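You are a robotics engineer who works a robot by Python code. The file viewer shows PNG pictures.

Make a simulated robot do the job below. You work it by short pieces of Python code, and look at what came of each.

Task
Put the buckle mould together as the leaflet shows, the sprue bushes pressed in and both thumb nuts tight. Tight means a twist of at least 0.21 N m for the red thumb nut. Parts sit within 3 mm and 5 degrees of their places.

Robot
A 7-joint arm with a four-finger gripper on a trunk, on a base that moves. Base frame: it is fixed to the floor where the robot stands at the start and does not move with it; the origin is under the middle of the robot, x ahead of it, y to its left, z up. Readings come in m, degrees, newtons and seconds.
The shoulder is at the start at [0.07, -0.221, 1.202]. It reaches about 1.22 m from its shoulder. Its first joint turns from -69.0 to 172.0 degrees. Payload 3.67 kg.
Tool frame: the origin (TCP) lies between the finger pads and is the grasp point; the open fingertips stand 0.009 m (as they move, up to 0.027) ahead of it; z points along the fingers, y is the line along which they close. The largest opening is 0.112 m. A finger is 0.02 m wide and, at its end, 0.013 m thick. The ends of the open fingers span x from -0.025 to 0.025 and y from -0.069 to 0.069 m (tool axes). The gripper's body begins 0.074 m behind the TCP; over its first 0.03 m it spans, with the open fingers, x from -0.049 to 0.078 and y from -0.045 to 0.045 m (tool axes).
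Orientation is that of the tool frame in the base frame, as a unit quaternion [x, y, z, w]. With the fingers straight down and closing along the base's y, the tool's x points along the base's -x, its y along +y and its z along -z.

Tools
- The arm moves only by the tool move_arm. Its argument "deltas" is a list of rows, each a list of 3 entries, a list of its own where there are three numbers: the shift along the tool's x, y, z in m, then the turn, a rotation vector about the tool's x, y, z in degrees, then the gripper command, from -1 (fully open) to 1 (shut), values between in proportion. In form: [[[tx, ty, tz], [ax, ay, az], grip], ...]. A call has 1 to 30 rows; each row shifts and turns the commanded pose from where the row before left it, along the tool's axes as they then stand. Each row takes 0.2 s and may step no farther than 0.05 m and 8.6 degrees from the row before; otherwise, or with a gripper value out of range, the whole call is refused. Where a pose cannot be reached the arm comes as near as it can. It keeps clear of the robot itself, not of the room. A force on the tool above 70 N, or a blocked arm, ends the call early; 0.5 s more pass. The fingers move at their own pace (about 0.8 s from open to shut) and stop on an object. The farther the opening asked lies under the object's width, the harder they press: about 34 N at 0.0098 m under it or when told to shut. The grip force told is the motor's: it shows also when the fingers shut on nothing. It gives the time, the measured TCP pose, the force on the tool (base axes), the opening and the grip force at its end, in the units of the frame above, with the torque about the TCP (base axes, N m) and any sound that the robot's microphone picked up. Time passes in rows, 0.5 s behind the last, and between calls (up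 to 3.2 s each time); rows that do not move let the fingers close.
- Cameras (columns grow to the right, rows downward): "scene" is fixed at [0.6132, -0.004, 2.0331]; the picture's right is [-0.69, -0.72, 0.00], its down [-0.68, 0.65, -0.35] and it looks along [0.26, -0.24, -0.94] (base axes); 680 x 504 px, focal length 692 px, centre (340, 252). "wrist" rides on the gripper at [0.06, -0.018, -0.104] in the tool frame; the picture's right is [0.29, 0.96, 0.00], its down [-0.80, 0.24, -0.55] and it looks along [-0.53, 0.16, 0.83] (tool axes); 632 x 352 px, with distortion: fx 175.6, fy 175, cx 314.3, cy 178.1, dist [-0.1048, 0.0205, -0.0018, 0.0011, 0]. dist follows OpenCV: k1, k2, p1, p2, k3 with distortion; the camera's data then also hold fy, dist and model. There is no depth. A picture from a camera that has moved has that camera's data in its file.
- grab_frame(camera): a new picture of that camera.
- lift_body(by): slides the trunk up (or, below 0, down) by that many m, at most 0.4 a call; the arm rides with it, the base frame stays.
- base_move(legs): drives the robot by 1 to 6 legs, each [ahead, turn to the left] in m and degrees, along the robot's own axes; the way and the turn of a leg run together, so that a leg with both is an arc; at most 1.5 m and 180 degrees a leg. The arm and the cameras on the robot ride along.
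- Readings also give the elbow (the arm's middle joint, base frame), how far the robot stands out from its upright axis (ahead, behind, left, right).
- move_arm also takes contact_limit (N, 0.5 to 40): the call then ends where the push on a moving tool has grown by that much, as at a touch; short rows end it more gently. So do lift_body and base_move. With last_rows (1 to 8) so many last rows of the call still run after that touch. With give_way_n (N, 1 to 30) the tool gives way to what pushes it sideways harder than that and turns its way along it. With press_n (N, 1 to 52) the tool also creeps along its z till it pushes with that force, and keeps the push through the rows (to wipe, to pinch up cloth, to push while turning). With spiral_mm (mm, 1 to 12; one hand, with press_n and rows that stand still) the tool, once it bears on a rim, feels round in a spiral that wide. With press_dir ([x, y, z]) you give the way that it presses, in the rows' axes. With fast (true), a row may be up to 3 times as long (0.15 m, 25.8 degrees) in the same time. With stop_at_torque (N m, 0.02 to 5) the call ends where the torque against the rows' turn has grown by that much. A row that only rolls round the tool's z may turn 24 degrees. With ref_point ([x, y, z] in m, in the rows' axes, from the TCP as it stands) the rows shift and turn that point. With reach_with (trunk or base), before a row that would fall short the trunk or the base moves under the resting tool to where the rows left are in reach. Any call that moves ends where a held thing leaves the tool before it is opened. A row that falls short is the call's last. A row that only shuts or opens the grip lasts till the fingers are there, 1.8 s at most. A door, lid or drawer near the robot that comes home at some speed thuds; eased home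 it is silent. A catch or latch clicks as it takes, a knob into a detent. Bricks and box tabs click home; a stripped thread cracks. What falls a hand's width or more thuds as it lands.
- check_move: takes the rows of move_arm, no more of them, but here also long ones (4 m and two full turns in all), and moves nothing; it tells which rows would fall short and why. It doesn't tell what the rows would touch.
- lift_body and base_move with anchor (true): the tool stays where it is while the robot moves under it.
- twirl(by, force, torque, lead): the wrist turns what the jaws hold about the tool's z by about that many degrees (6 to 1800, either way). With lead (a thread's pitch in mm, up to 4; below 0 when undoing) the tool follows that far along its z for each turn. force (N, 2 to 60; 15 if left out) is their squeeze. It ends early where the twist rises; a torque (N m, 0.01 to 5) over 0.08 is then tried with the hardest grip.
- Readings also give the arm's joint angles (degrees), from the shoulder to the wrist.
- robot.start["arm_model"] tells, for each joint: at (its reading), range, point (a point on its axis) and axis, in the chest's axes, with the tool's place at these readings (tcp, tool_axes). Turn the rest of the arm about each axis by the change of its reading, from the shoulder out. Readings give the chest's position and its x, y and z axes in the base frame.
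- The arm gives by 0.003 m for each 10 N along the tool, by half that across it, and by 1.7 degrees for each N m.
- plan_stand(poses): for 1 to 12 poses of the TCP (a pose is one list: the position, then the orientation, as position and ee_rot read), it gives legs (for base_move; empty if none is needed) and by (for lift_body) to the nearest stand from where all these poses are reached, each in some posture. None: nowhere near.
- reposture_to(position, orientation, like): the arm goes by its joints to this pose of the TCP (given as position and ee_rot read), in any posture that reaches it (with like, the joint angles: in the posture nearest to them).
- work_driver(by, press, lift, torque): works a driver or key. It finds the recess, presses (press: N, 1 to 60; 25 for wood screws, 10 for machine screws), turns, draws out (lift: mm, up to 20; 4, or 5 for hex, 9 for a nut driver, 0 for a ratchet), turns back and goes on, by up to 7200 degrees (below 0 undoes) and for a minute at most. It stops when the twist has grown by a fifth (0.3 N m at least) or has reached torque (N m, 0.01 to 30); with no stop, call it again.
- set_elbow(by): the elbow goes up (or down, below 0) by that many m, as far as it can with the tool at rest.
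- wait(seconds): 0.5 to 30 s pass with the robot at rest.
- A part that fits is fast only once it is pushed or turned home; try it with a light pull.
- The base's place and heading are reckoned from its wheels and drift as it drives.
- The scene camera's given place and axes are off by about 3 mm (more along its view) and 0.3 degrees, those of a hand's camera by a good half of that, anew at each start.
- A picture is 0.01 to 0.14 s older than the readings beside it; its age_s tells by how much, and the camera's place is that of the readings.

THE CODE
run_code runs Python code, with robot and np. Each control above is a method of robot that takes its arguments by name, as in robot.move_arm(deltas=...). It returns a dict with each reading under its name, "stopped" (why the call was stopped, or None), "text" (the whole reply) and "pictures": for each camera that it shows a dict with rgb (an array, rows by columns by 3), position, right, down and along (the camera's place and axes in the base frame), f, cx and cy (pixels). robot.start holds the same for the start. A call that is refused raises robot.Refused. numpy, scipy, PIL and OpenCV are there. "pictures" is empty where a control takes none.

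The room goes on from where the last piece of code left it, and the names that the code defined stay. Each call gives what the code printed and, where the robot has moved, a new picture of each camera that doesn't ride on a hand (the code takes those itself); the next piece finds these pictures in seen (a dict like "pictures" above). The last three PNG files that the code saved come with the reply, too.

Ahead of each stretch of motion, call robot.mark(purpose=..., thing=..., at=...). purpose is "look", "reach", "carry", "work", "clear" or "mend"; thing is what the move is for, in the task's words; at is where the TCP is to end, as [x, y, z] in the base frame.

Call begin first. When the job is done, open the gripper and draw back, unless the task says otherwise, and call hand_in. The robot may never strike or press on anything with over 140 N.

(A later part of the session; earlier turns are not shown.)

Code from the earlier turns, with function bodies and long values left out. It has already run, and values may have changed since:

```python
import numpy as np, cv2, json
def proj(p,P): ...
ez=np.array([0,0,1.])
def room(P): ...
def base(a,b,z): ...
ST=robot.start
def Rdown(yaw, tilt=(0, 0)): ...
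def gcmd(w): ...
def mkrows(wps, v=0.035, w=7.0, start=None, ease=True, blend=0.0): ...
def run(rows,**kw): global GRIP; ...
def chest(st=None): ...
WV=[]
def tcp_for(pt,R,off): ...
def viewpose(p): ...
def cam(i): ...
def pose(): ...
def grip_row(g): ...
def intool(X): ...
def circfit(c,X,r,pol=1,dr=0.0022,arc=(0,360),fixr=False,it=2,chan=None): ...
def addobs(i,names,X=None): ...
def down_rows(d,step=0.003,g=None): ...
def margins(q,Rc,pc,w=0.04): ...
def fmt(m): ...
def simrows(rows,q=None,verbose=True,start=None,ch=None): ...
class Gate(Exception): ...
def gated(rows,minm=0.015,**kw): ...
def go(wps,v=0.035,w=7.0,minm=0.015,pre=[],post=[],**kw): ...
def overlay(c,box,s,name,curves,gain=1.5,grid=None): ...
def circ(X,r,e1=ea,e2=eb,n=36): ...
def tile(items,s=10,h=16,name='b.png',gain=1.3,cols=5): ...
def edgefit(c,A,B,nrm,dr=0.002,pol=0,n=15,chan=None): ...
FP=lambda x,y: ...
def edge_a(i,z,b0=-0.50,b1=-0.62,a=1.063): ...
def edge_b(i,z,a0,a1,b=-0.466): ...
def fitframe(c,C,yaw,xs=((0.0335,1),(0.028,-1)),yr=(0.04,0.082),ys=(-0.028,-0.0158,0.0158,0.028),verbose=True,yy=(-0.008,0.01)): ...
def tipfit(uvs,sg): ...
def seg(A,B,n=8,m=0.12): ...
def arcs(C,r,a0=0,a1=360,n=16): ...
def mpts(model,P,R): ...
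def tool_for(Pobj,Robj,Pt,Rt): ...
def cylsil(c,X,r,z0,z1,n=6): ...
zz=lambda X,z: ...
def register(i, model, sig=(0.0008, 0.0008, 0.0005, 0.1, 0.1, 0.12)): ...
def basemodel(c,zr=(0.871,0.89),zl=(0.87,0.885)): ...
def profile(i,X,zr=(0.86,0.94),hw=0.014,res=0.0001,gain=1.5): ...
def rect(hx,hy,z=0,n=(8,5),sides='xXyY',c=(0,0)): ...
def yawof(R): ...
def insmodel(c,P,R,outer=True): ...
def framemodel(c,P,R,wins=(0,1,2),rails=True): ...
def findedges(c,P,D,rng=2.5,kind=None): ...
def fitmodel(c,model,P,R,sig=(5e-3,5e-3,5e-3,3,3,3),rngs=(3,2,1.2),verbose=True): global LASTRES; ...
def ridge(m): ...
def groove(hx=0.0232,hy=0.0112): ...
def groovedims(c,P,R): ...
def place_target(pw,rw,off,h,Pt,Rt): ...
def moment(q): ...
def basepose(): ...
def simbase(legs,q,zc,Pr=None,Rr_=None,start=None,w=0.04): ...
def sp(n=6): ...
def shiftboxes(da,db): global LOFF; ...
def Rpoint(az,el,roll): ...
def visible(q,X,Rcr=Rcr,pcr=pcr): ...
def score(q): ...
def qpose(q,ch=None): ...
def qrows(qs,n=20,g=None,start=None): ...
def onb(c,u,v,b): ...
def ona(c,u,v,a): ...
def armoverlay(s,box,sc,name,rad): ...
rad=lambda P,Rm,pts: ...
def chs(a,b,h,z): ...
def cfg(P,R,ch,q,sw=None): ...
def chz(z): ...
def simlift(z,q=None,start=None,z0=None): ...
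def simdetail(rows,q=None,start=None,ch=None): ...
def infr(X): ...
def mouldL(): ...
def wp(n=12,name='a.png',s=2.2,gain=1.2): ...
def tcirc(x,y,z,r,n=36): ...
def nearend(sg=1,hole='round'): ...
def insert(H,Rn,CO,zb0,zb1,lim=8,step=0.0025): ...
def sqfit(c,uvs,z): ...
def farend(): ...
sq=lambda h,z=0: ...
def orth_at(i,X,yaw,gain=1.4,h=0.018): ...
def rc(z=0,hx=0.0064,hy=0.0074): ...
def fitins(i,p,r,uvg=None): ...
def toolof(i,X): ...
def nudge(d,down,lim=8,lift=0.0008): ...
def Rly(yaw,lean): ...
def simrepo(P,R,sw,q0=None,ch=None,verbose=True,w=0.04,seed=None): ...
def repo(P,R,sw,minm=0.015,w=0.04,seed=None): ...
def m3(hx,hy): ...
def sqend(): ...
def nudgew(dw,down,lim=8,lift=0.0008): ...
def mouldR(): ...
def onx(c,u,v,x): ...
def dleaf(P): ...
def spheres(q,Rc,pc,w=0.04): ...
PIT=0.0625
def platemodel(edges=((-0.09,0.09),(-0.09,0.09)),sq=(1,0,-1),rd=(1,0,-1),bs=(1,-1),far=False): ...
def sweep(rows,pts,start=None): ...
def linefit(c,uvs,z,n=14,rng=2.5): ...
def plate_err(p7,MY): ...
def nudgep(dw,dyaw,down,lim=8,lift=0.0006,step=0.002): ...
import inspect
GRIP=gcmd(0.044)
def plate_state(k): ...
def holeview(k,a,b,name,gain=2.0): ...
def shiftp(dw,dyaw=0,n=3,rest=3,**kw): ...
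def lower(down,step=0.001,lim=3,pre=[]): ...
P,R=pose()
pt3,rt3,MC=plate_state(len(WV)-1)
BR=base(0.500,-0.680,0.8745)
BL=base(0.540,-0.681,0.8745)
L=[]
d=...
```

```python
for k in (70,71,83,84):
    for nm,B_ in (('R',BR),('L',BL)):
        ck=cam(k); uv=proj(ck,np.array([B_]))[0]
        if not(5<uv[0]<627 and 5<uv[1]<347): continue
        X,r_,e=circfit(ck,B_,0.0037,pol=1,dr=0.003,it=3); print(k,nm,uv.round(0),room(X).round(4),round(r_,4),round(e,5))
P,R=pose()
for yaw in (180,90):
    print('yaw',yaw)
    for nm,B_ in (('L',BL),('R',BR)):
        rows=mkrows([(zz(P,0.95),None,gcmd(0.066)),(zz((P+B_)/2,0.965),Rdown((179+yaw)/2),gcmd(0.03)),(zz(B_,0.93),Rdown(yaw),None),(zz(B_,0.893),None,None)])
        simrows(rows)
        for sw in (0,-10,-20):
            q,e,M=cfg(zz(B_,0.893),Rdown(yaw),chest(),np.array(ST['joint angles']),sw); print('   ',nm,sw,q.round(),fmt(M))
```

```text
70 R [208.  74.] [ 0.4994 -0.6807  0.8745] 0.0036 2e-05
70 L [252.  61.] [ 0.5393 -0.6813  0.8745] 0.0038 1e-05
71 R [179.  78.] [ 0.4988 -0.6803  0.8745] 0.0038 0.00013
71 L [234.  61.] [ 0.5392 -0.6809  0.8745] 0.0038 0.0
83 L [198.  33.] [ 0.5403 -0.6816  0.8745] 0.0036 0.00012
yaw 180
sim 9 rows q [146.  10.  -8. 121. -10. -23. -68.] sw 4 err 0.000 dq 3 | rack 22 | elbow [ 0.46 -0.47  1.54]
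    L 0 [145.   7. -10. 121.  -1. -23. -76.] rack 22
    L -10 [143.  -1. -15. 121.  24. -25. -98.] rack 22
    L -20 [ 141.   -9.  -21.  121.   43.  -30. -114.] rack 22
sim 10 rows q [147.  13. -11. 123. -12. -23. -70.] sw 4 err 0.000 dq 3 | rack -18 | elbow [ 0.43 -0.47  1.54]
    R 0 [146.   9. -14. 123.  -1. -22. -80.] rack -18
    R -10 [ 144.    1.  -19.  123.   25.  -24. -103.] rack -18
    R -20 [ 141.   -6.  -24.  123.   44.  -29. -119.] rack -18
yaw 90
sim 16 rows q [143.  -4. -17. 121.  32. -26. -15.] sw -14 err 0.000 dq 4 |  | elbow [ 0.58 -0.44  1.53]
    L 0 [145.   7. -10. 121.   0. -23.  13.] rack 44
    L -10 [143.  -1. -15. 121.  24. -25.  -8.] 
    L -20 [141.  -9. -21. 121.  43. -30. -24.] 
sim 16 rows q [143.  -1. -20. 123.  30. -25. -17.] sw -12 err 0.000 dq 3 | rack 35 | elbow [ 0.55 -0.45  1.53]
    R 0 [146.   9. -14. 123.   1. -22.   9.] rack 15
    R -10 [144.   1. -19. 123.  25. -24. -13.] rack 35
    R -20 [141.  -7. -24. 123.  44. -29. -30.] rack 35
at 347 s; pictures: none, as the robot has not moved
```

```python
BL=base(0.5396,-0.6812,0.8745); BR=base(0.4994,-0.6806,0.8745)
P,R=pose()
robot.mark(purpose='clear',thing='top plate',at=[float(P[0]),float(P[1]),0.955])
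r=go([(zz(P,0.955),Rdown(179.5),gcmd(0.068))],v=0.02,pre=[grip_row(gcmd(0.068))],minm=0.004)
c=wp(12,'b.png',2.0,1.2)
H=zz(BL,0.925)
robot.mark(purpose='reach',thing='sprue bush',at=[float(x) for x in zz(BL,0.893)])
r=go([(zz(0.6*P+0.4*BL,0.965),Rdown(180),gcmd(0.034)),(zz(0.1*P+0.9*BL,0.95),None,None),(H,None,None)],v=0.035)
c=wp(12,'a.png',2.0,1.2)
for nm,B_ in (('R',BR),('L',BL)):
    X,r_,e=circfit(c,B_,0.0037,pol=1,dr=0.003,it=3); print(nm,proj(c,X).round(),room(X).round(4),round(r_,4),round(e,5))
```

```text
sim 3 rows q [157.  -2.   5. 134.  -1. -23. -57.] sw 0 err 0.000 dq 4 |  | elbow [ 0.53 -0.35  1.6 ]
t 349.0 stop: None | room [ 0.6489 -0.533   0.9504] yaw 179.5 z [-0.002  0.002 -1.   ] F [-0.8  0.2  0. ] T [-0.01  0.03  0.02] w 0.068 ff 0.0
   q [156.6, -1.8, 5.3, 134.1, -1.0, -22.6, -57.0] elbow [ 0.533 -0.352  1.603] chest z 1.139
   > joints allow a turn about the tool's z of: [70.0, -180.0]
   > stops so far: 6, the hardest at 111 N
view 97
sim 7 rows q [149.  10.  -8. 122. -10. -27. -68.] sw 4 err 0.000 dq 3 | rack 22 | elbow [ 0.45 -0.45  1.56]
t 350.8 stop: None | room [ 0.5401 -0.6819  0.9234] yaw 179.9 z [ 0.002 -0.002 -1.   ] F [ 0.  -0.2  1. ] T [-0.01  0.01 -0.02] w 0.034 ff 0.1
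   q [149.0, 10.2, -8.3, 121.5, -9.4, -26.6, -68.0] elbow [ 0.452 -0.451  1.56 ] chest z 1.1392
   > joints allow a turn about the tool's z of: [140.0, -150.0]
   > stops so far: 6, the hardest at 111 N
view 98
R [[329.  95.]] [ 0.5006 -0.6806  0.8745] 0.0038 2e-05
L [[314. 139.]] [ 0.5404 -0.6814  0.8745] 0.0037 0.00011
at 351 s; pictures: scene, b.png, a.png
```

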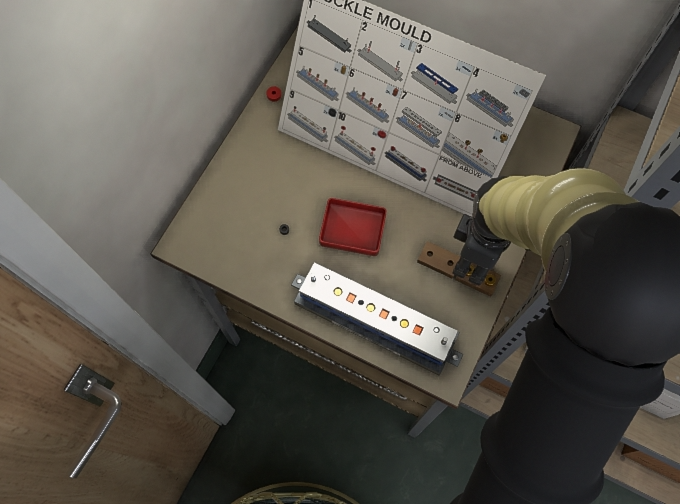

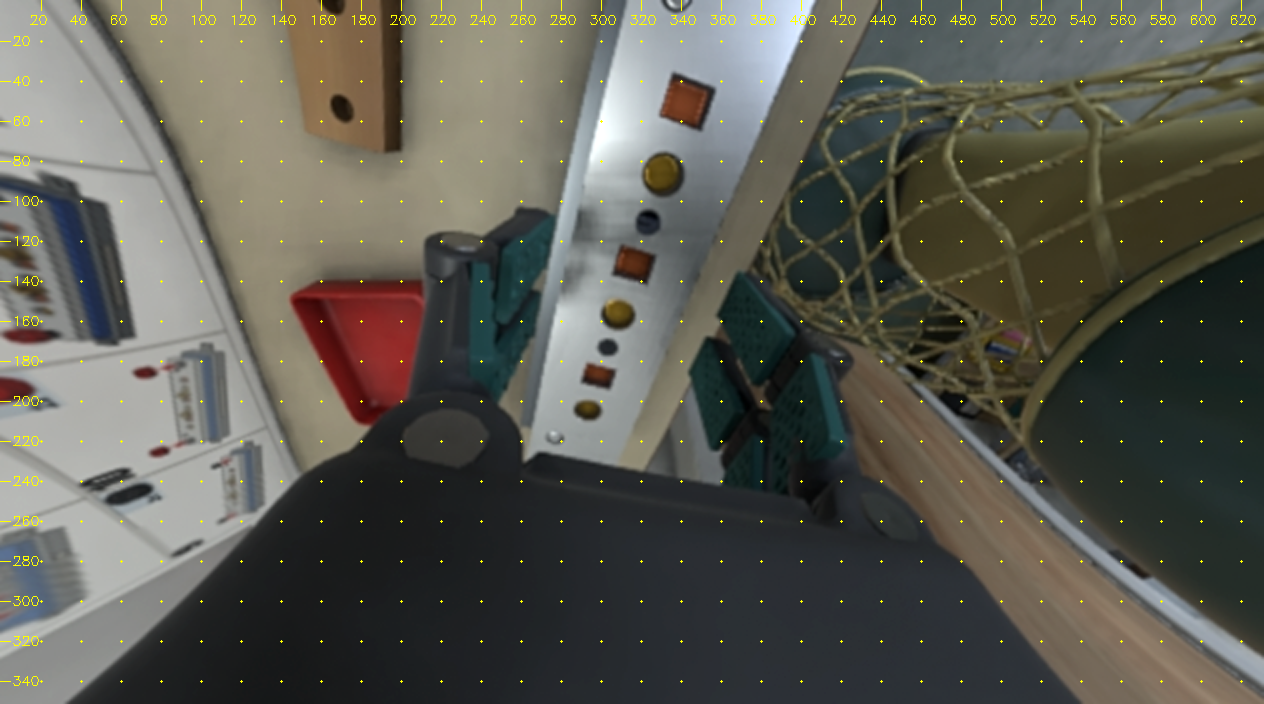

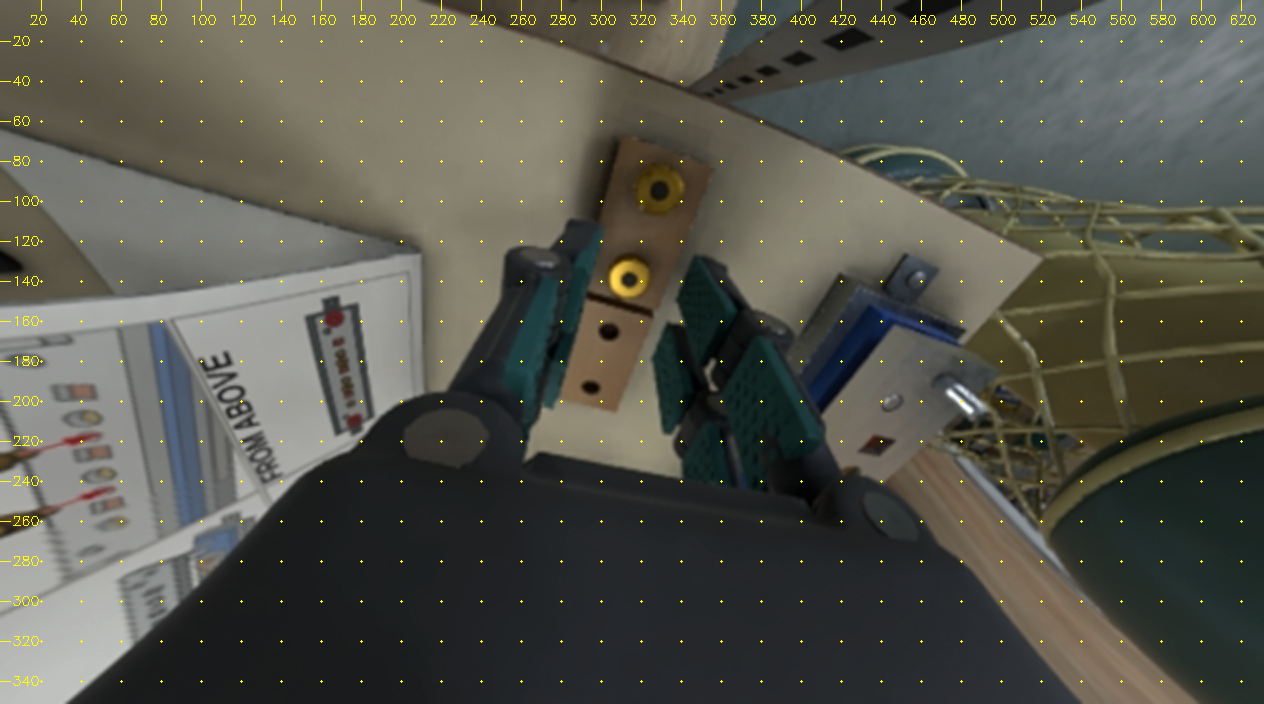

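```python
BL=base(0.5404,-0.6814,0.8745); BR=base(0.5006,-0.6806,0.8745)
r=go([(zz(BL,0.8935),Rdown(180),gcmd(0.027))],v=0.012,minm=0.005,contact_limit=8)
c=wp(12,'a.png',2.0,1.2)
X,r_,e=circfit(c,BL,0.0037,pol=1,dr=0.003,it=3); print(room(X).round(4),round(r_,4),round(e,5),'in tool',intool(X))
X2,r2,e=circfit(c,X,0.010,pol=-1,dr=0.002,it=3,chan=(0.5,0.5,-1)); print(room(X2).round(4),r2,e)
tile([(len(WV)-1,X)],s=10,h=36,name='b.png',cols=1)
```

```text
sim 4 rows q [146.  10.  -8. 121. -10. -23. -68.] sw 4 err 0.000 dq 1 | rack 22 | elbow [ 0.46 -0.47  1.54]
t 352.4 stop: None | room [ 0.5406 -0.6817  0.8953] yaw 179.9 z [ 0.002 -0.002 -1.   ] F [-0.9 -0.7  0.1] T [-0.   -0.01 -0.03] w 0.0269 ff 0.1
   q [145.9, 10.5, -8.1, 121.3, -9.8, -23.7, -67.6] elbow [ 0.46  -0.471  1.544] chest z 1.1392
   > joints allow a turn about the tool's z of: [150.0, -150.0]
   > stops so far: 6, the hardest at 111 N
view 99
[ 0.5409 -0.6808  0.8745] 0.0038 9e-05 in tool [-0.0005  0.0007  0.0208]
[ 0.5405 -0.681   0.8745] 0.009105685832769765 9.831958766936578e-05
at 352 s; pictures: scene, a.png, b.png
```

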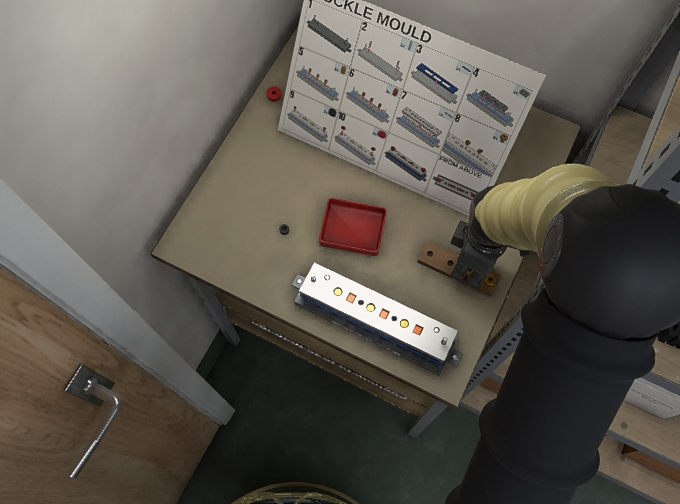

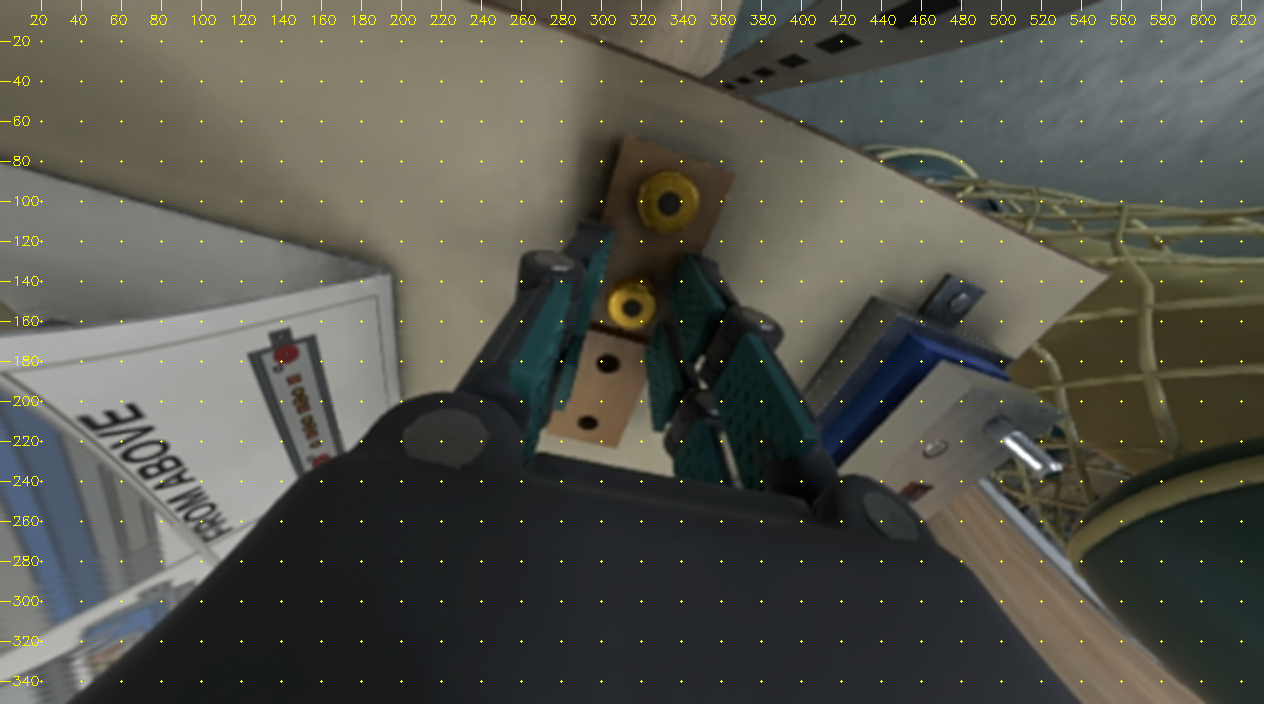

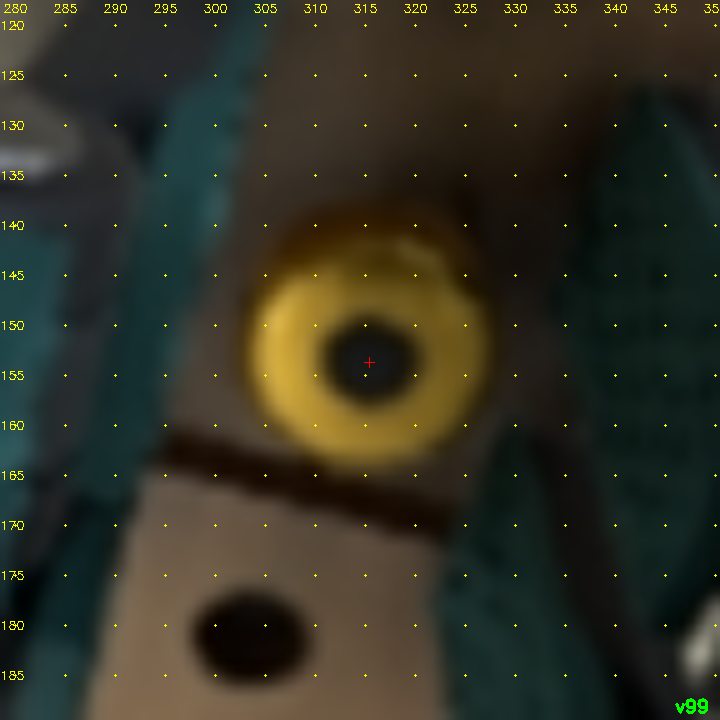

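```python
P,R=pose(); d=R.inv().apply(base(0.0001,0.0006,-0.0021))
rows=[[[float(x) for x in d],[0,0,0],gcmd(0.0225)],grip_row(gcmd(0.014)),grip_row(gcmd(0.007))]
r=gated(rows,minm=0.005,contact_limit=15)
c=wp(12,'a.png',2.0,1.2)
X,r_,e=circfit(c,BL,0.0037,pol=1,dr=0.003,it=3); print(room(X).round(4),round(r_,4),round(e,5),'in tool',intool(X))
tile([(len(WV)-1,X)],s=10,h=36,name='b.png',cols=1)
```

```text
sim 3 rows q [146.  10.  -8. 122. -10. -23. -68.] sw 4 err 0.000 dq 0 | rack 22 | elbow [ 0.46 -0.47  1.54]
t 353.4 stop: None | room [ 0.5408 -0.6819  0.8944] yaw 179.9 z [-0.    -0.002 -1.   ] F [-0.2  1.6  3.6] T [-0.03  0.    0.01] w 0.0163 ff 30.9
   q [145.8, 10.3, -8.1, 121.3, -9.8, -23.6, -67.5] elbow [ 0.46  -0.473  1.542] chest z 1.1392
   > mean force: [0.37, 0.08, 4.04]
   > joints allow a turn about the tool's z of: [150.0, -150.0]
   > stops so far: 6, the hardest at 111 N
view 100
[ 0.5411 -0.6816  0.8745] 0.0038 1e-05 in tool [-0.0004  0.0001  0.0197]
at 353 s; pictures: scene, a.png, b.png
```

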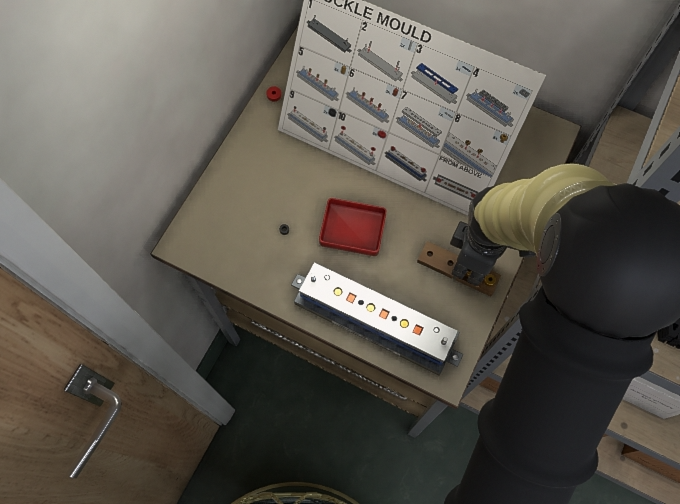

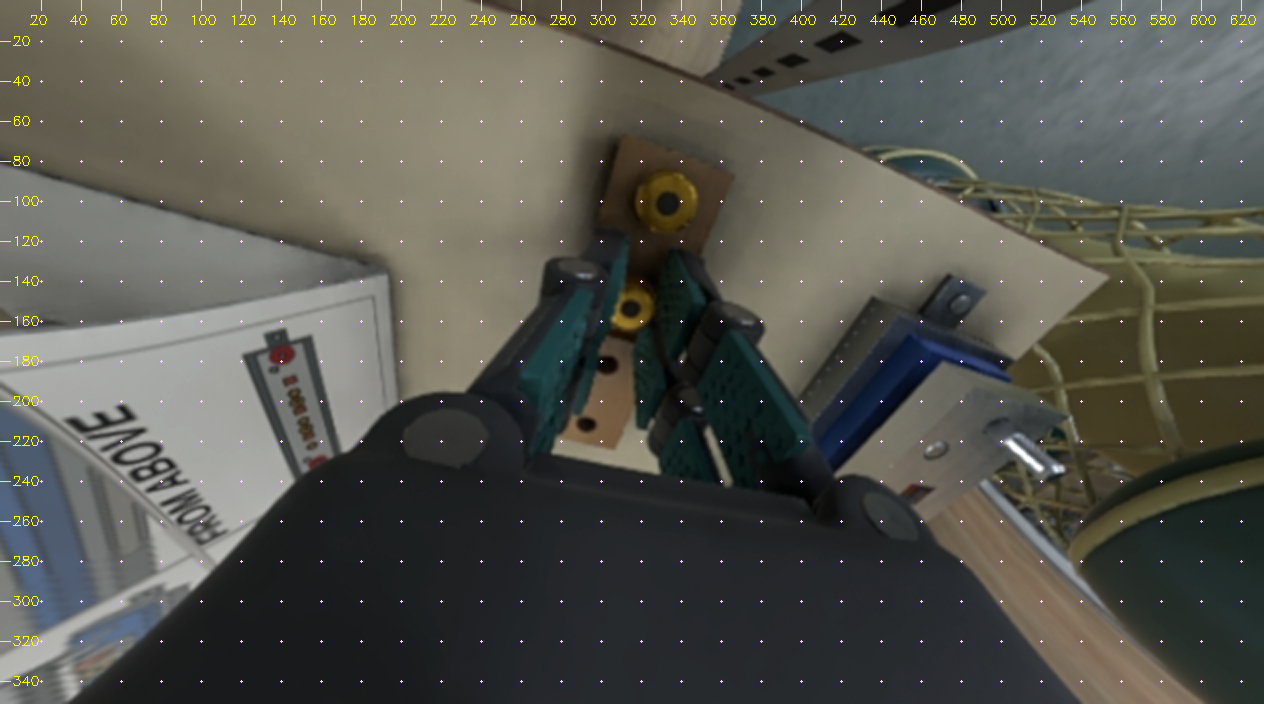

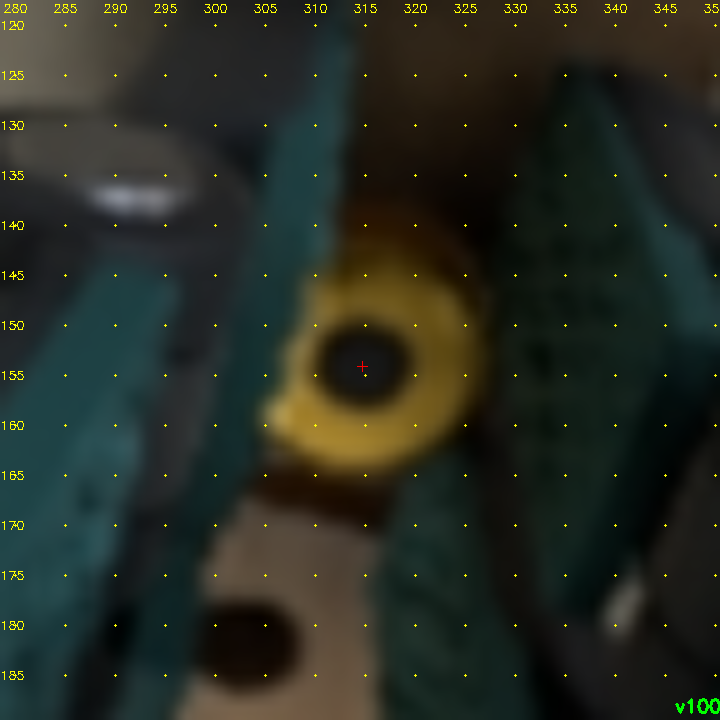

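```python
BO=intool(X); print(BO)
pmf=platemodel(edges=((0,0),(0,0)))
PP,PR=fitmodel(cam(97),pmf,base(0.6522,-0.5335,0.906),Rdown(179.1),sig=(3e-3,3e-3,2e-3,0.01,0.01,1),rngs=(4,3,2,1.2))
print(room(PP).round(4),yawof(PR))
HL=PP+PR.apply([-PIT/2,0,0]); HR=PP+PR.apply([PIT/2,0,0]); print(room(HL).round(4),room(HR).round(4))
P,R=pose()
robot.mark(purpose='carry',thing='sprue bush',at=[float(x) for x in zz(HL,0.937)])
r=go([(zz(P,0.918),None,None)],v=0.006,minm=0.005,contact_limit=10)
c=wp(8,'b.png',2.0,1.2)
```

```text
[-0.0004  0.0001  0.0197]
fit d mm [-1.6  -0.18  0.41] deg [-0.    0.   -0.14] n 91 / 92 med px 0.11
[ 0.6538 -0.5337  0.9056] 179.24445595971926
[ 0.685  -0.5341  0.9056] [ 0.6226 -0.5333  0.9056]
sim 5 rows q [148.  10.  -8. 121. -10. -26. -68.] sw 4 err 0.000 dq 1 | rack 23 | elbow [ 0.45 -0.45  1.56]
t 355.1 stop: None | room [ 0.5395 -0.682   0.9156] yaw 179.9 z [ 0.002 -0.002 -1.   ] F [ 0.7 -0.   0.4] T [-0.02  0.01  0.01] w 0.0163 ff 30.5
   q [148.2, 10.4, -8.2, 121.6, -9.9, -25.8, -67.6] elbow [ 0.451 -0.455  1.556] chest z 1.1392
   > joints allow a turn about the tool's z of: [140.0, -150.0]
   > stops so far: 6, the hardest at 111 N
view 101
at 355 s; pictures: scene, b.png
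```

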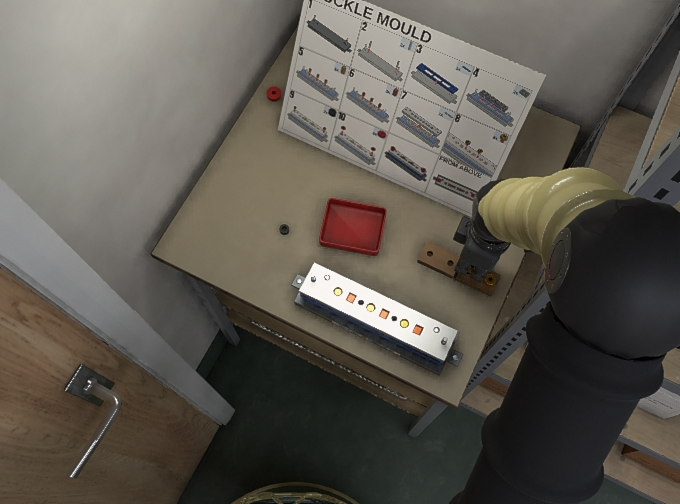

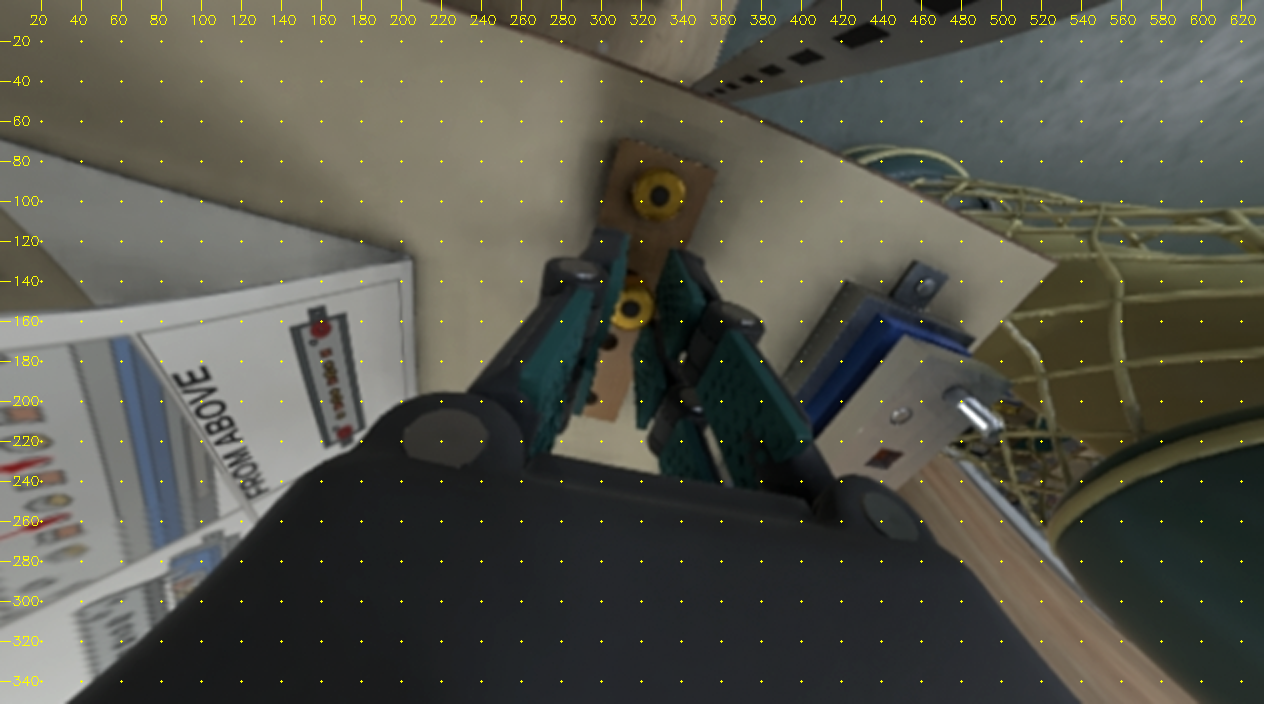

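```python
P,R=pose(); H=tcp_for(zz(HL,0.960-0.0197),Rdown(179.5),BO)
r=go([(zz(0.85*P+0.15*H,0.955),None,None),(zz(0.25*P+0.75*H,0.972),Rdown(179.5),None),(H,None,None)],v=0.035)
c=wp(12,'a.png',2.0,1.2)
def plate_fit(c,PP,PR,**kw):
    m=platemodel(edges=((0,0),(0,0)),**kw)
    p,r_=fitmodel(c,m,PP,PR,sig=(3e-3,3e-3,0.5e-3,0.01,0.01,0.5),rngs=(4,3,2,1.2)); print(room(p).round(4),'yaw %.2f'%yawof(r_)); return p,r_,np.array([x[0] for x in m])
def bush_in_tool(k,B0):
    P,R=viewpose(WV[k]); X,r_,e=circfit(cam(k),P+R.apply(B0),0.0037,pol=1,dr=0.002,it=3); B=R.inv().apply(X-P); print('bush in tool',B.round(4),'r %.4f'%r_); return B
k=len(WV)-1
p,r_,M=plate_fit(c,PP,PR,sq=(1,0),rd=(1,),bs=(1,))
B=bush_in_tool(k,BO); P,R=viewpose(WV[k])
HLn=p+r_.apply([-PIT/2,0,0]); print('hole',room(HLn).round(4),'bush axis',room(P+R.apply(B+[0,0,0.025])).round(4))
overlay(c,(270,20,380,200),6,'b.png',[(c,p+r_.apply(M),(255,0,0)),(c,HLn+np.array([x[0] for x in arcs([0,0,0],0.00495,n=16)]),(0,255,0))],gain=1.3)
```

```text
sim 8 rows q [157.  -4.   8. 131.   0. -25. -55.] sw -0 err 0.000 dq 3 | rack 29 | elbow [ 0.55 -0.34  1.6 ]
t 357.2 stop: None | room [ 0.683  -0.5359  0.9614] yaw 179.4 z [-0.003  0.005 -1.   ] F [ 0.5 -1.2  0.8] T [ 0.   -0.08 -0.01] w 0.0163 ff 30.4
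   q [156.7, -3.9, 8.1, 131.2, 0.7, -25.5, -55.2] elbow [ 0.549 -0.341  1.602] chest z 1.1396
   > joints allow a turn about the tool's z of: [60.0, -180.0]
   > stops so far: 6, the hardest at 111 N
view 102
fit d mm [ 1.11 -0.16  0.13] deg [-0.   -0.    0.03] n 40 / 46 med px 0.11
[ 0.6527 -0.5339  0.9055] yaw 179.21
bush in tool [-0.0005  0.0001  0.0197] r 0.0037
hole [ 0.6839 -0.5343  0.9055] bush axis [ 0.684  -0.5351  0.9166]
at 357 s; pictures: scene, a.png, b.png
```

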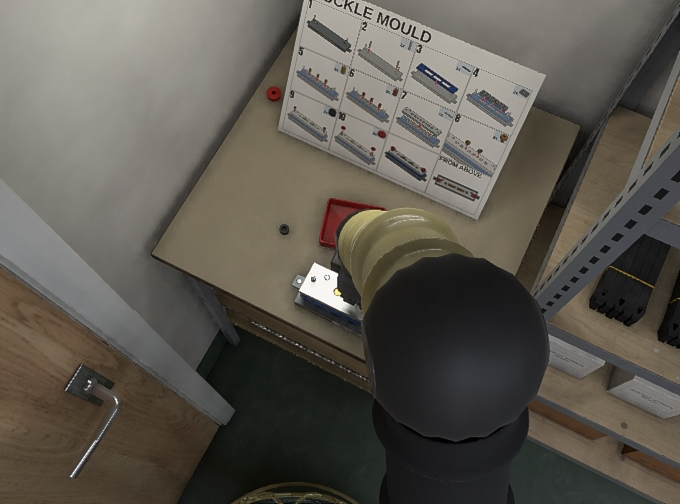

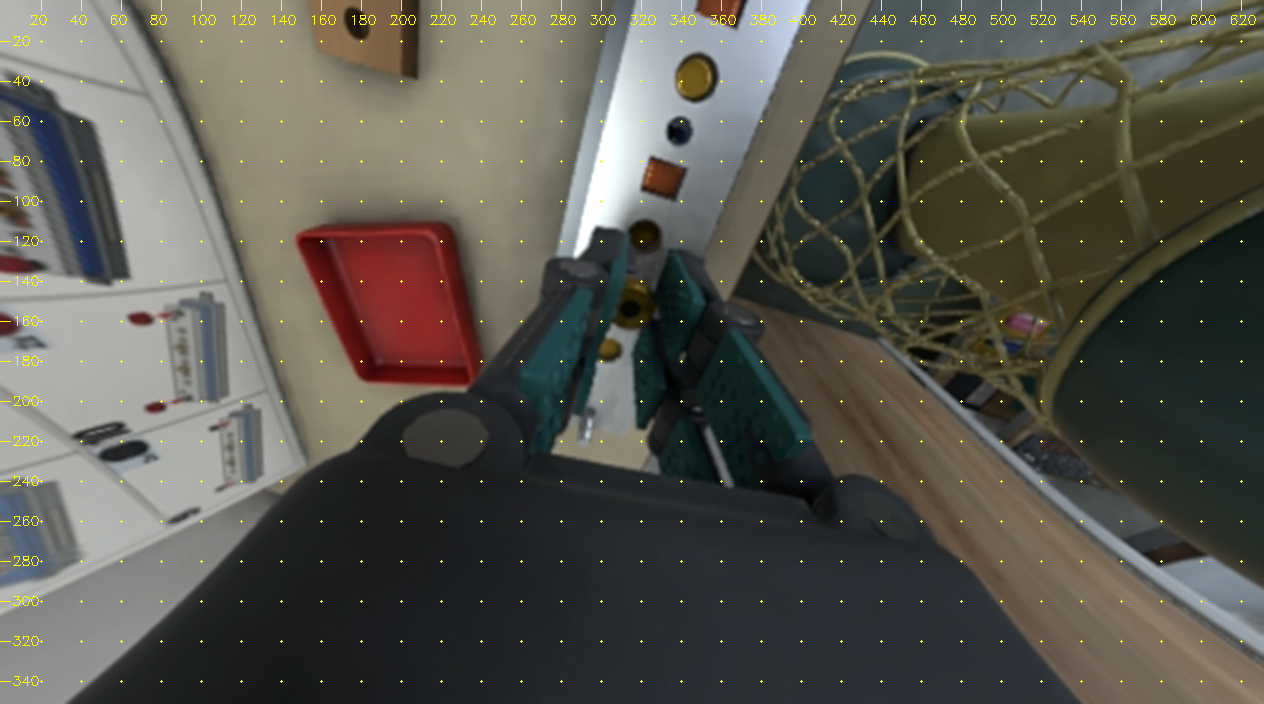

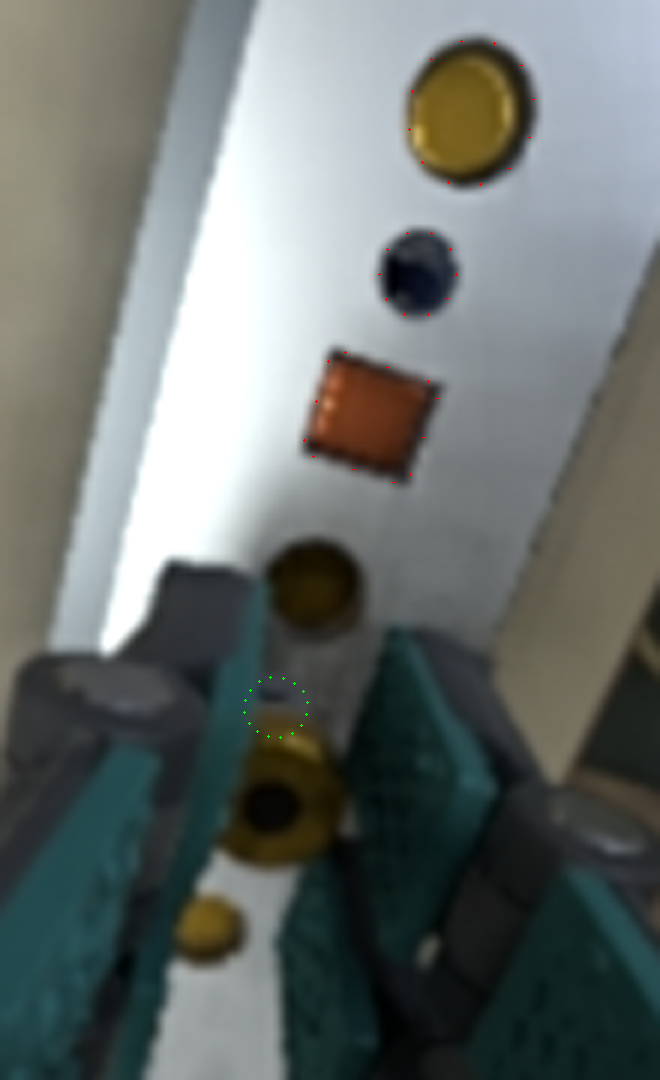

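```python
CO=B+[0,0,0.0105]   # underside of head
r=insert(HLn+base(0.0002,0.0001,0),Rdown(179.4),CO,0.926,0.904,lim=6,step=0.002)
c=wp(12,'a.png',2.0,1.2)
k=len(WV)-1
p,r_,M=plate_fit(c,p,r_,sq=(0,),rd=(1,),bs=(1,))
B=bush_in_tool(k,BO); P,R=viewpose(WV[k])
HLn=p+r_.apply([-PIT/2,0,0]); print('hole',room(HLn).round(4),'bush axis',room(P+R.apply(B+[0,0,0.0105])).round(4))
overlay(c,(270,20,380,200),6,'b.png',[(c,p+r_.apply(M),(255,0,0)),(c,HLn+np.array([x[0] for x in arcs([0,0,0],0.00495,n=16)]),(0,255,0))],gain=1.6)
```

```text
shift [ 0.   1.1 -5.1]
sim 15 rows q [154.  -4.   8. 132.   1. -22. -55.] sw -0 err 0.000 dq 1 |  | elbow [ 0.56 -0.36  1.59]
t 359.6 stop: stopped in row 10: the force on the tool changed by as much as was asked; the commanded pose now lies on the row's line, as far along as the tool got | room [ 0.6848 -0.5353  0.9475] yaw 179.4 z [ 0.001 -0.004 -1.   ] F [-0.5 -0.1  0.8] T [ 0.02 -0.03  0.  ] w 0.0163 ff 30.7
   q [155.3, -4.2, 8.2, 131.6, 0.6, -23.2, -54.9] elbow [ 0.556 -0.349  1.596] chest z 1.1396
   > joints allow a turn about the tool's z of: [60.0, -180.0]
   > stops so far: 6, the hardest at 111 N
   > stopped in row 10: the force on the tool changed by as much as was asked; the commanded pose now lies on the row's line, as far along as the tool got
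bottom at [ 0.6854 -0.5353  0.9173]
view 103
fit d mm [ 0.03  0.21 -0.07] deg [-0.    0.    0.05] n 34 / 34 med px 0.19
[ 0.6527 -0.5336  0.9055] yaw 179.17
bush in tool [-0.0005  0.0001  0.0197] r 0.0037
hole [ 0.6839 -0.5341  0.9055] bush axis [ 0.6855 -0.5342  0.9173]
at 360 s; pictures: scene, a.png, b.png
```

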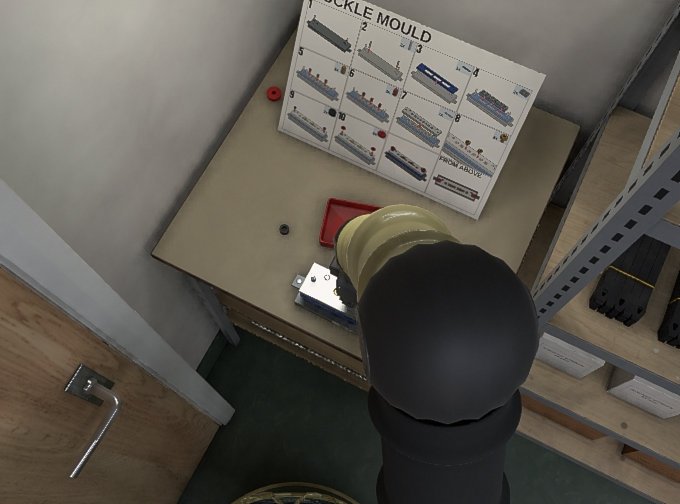

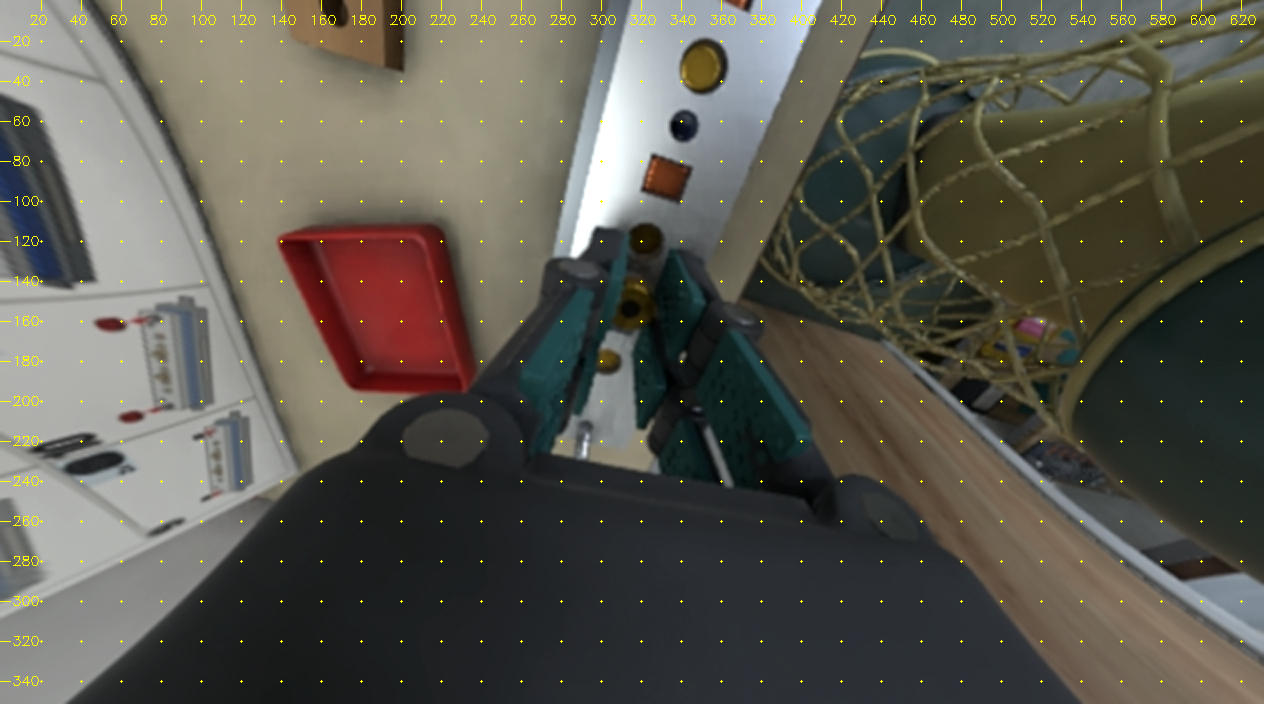

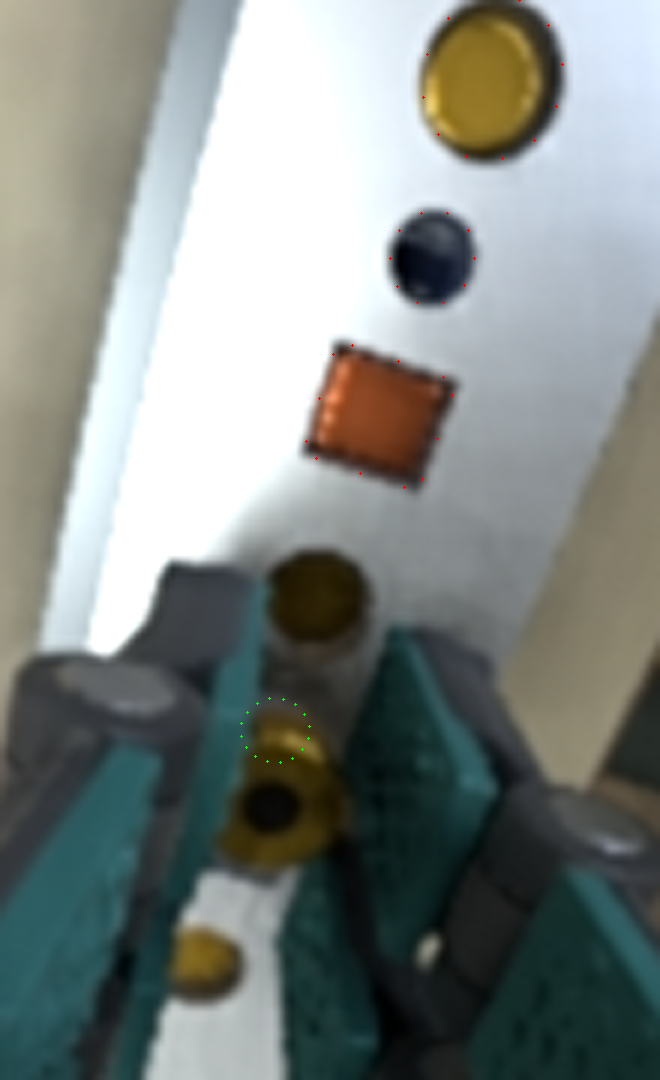

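```python
r=nudgep(base(-0.0015,0.0001,0),0,0.015,lim=8,lift=0.0004,step=0.0015)
c=wp(12,'a.png',2.0,1.2)
k=len(WV)-1
p,r_,M=plate_fit(c,p,r_,sq=(0,),rd=(1,),bs=(1,))
B=bush_in_tool(k,BO); P,R=viewpose(WV[k])
HLn=p+r_.apply([-PIT/2,0,0]); print('hole',room(HLn).round(4),'bush axis',room(P+R.apply(B+[0,0,0.0105])).round(4))
```

```text
sim 14 rows q [154.  -4.   8. 132.   0. -21. -55.] sw -0 err 0.000 dq 0 |  | elbow [ 0.57 -0.36  1.59]
t 362.7 stop: None | room [ 0.6827 -0.5343  0.9355] yaw 179.4 z [ 0.001 -0.006 -1.   ] F [-1.9 -4.   6.7] T [ 0.01 -0.01  0.03] w 0.0163 ff 30.5
   q [153.9, -4.4, 8.0, 131.9, 0.5, -21.4, -54.8] elbow [ 0.564 -0.358  1.588] chest z 1.1398
   > joints allow a turn about the tool's z of: [60.0, -180.0]
   > heard: snap
   > stops so far: 6, the hardest at 111 N
view 104
fit d mm [-0.19  0.68 -0.59] deg [-0.    0.   -0.06] n 34 / 34 med px 0.20
[ 0.6529 -0.533   0.9061] yaw 179.23
bush in tool [-0.0005  0.0001  0.0197] r 0.0037
hole [ 0.6841 -0.5334  0.9061] bush axis [ 0.684  -0.5332  0.905 ]
at 363 s; pictures: scene, a.png
```

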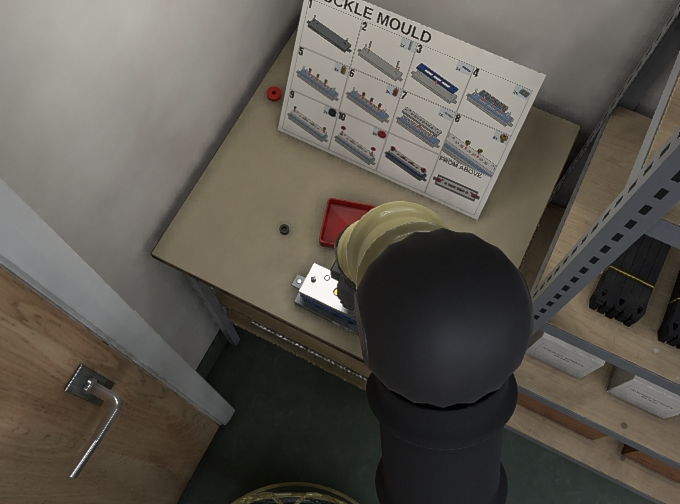

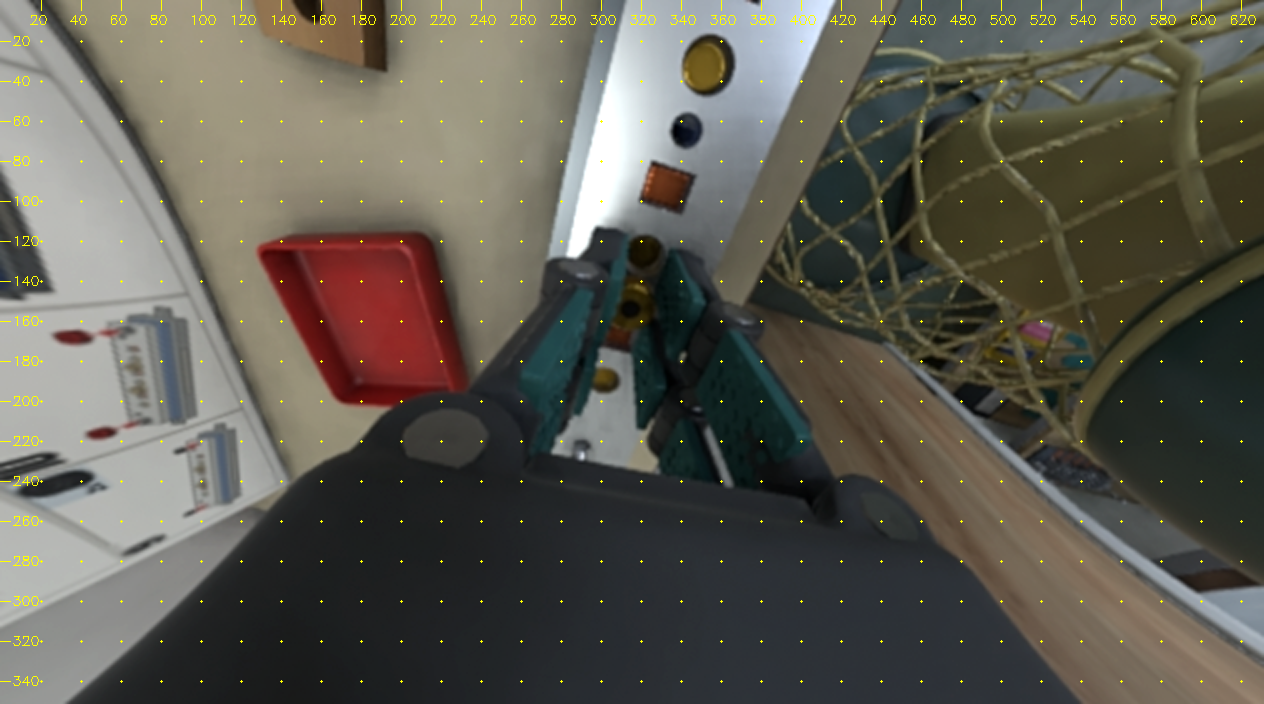

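```python
P,R=pose()
robot.mark(purpose='work',thing='sprue bush',at=[float(x) for x in P])
r=run([grip_row(GRIP)]*3,press_n=22)
print(r['text'][-300:])
```

```text
t 363.5 stop: None | room [ 0.6828 -0.5342  0.9354] yaw 179.4 z [-0.001 -0.008 -1.   ] F [-2.6 -3.5 19.3] T [ 0.04  0.05 -0.01] w 0.0163 ff 30.1
   q [153.8, -4.4, 8.0, 131.9, 0.4, -21.3, -54.8] elbow [ 0.566 -0.356  1.589] chest z 1.1405
   > mean force: [-1.32, -4.13, 16.94]
   > joints allow a turn about the tool's z of: [60.0, -180.0]
   > stops so far: 6, the hardest at 111 N
0.0]
trunk travel left (down, up): [-0.588, 0.252]
robot x, y, heading: [0.5428, 0.2083, -44.2]
stands out: [0.598, 0.28, 0.3, 0.3]
chest position: [0.5401, 0.2101, 1.1405]
chest axes: [[0.7142, -0.6999, 0.0007], [0.6999, 0.7142, 0.0003], [-0.0006, 0.0003, 1.0]]
stops so far: 6, the hardest at 111 N
at 364 s; pictures: scene
```

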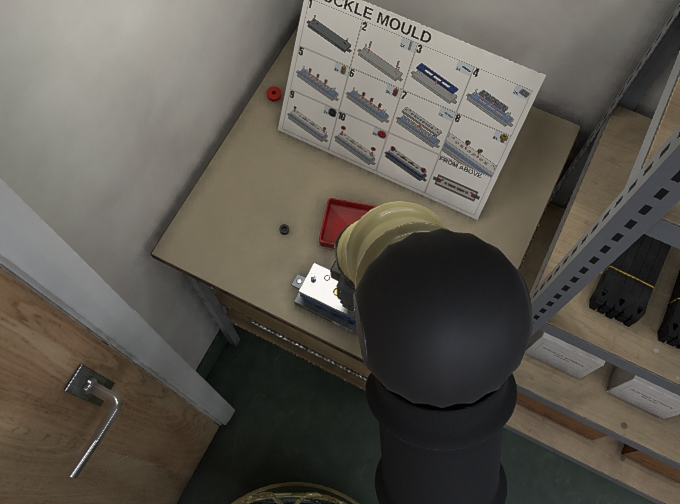

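```python
def pull(up,lim,step=0.0005,fast=0):
    P,R=pose(); dz=R.inv().apply(ez); rows=[[[float(x) for x in dz*0.0015],[0,0,0],GRIP]]*fast
    n=int(round((up-fast*0.0015)/step)); rows+=[[[float(x) for x in dz*step],[0,0,0],GRIP]]*n+[grip_row(GRIP)]*3
    return run(rows,contact_limit=lim)
r=pull(0.0075,23,fast=3)
```

```text
t 366.1 stop: None | room [ 0.6833 -0.5343  0.9354] yaw 179.4 z [ 0.001 -0.006 -1.   ] F [-2.8 -0.9 -1.1] T [-0.05  0.01 -0.01] w 0.0163 ff 30.1
   q [153.9, -4.4, 8.1, 131.9, 0.3, -21.5, -54.6] elbow [ 0.566 -0.359  1.591] chest z 1.1402
   > mean force: [-1.67, -1.54, 1.29]
   > joints allow a turn about the tool's z of: [60.0, -180.0]
   > stops so far: 6, the hardest at 111 N
at 366 s; pictures: scene
```

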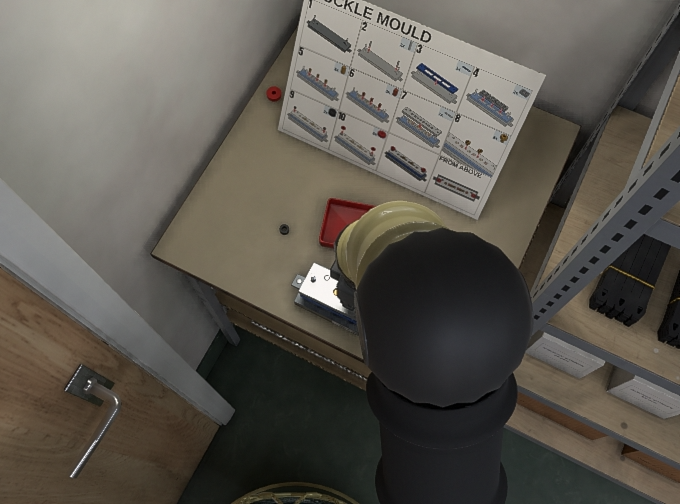

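```python
r=pull(0.001,5)
```

```text
t 366.8 stop: stopped in row 1: the force on the tool changed by as much as was asked; the commanded pose now lies on the row's line, as far along as the tool got | room [ 0.6833 -0.5343  0.9355] yaw 179.4 z [ 0.001 -0.004 -1.   ] F [ 0.7  0.3 -0.4] T [ 0.03  0.01 -0.01] w 0.0163 ff 30.5
   q [153.9, -4.3, 8.1, 131.9, 0.3, -21.5, -54.7] elbow [ 0.563 -0.358  1.59 ] chest z 1.1402
   > joints allow a turn about the tool's z of: [60.0, -180.0]
   > stops so far: 6, the hardest at 111 N
   > stopped in row 1: the force on the tool changed by as much as was asked; the commanded pose now lies on the row's line, as far along as the tool got
at 367 s; pictures: scene
```

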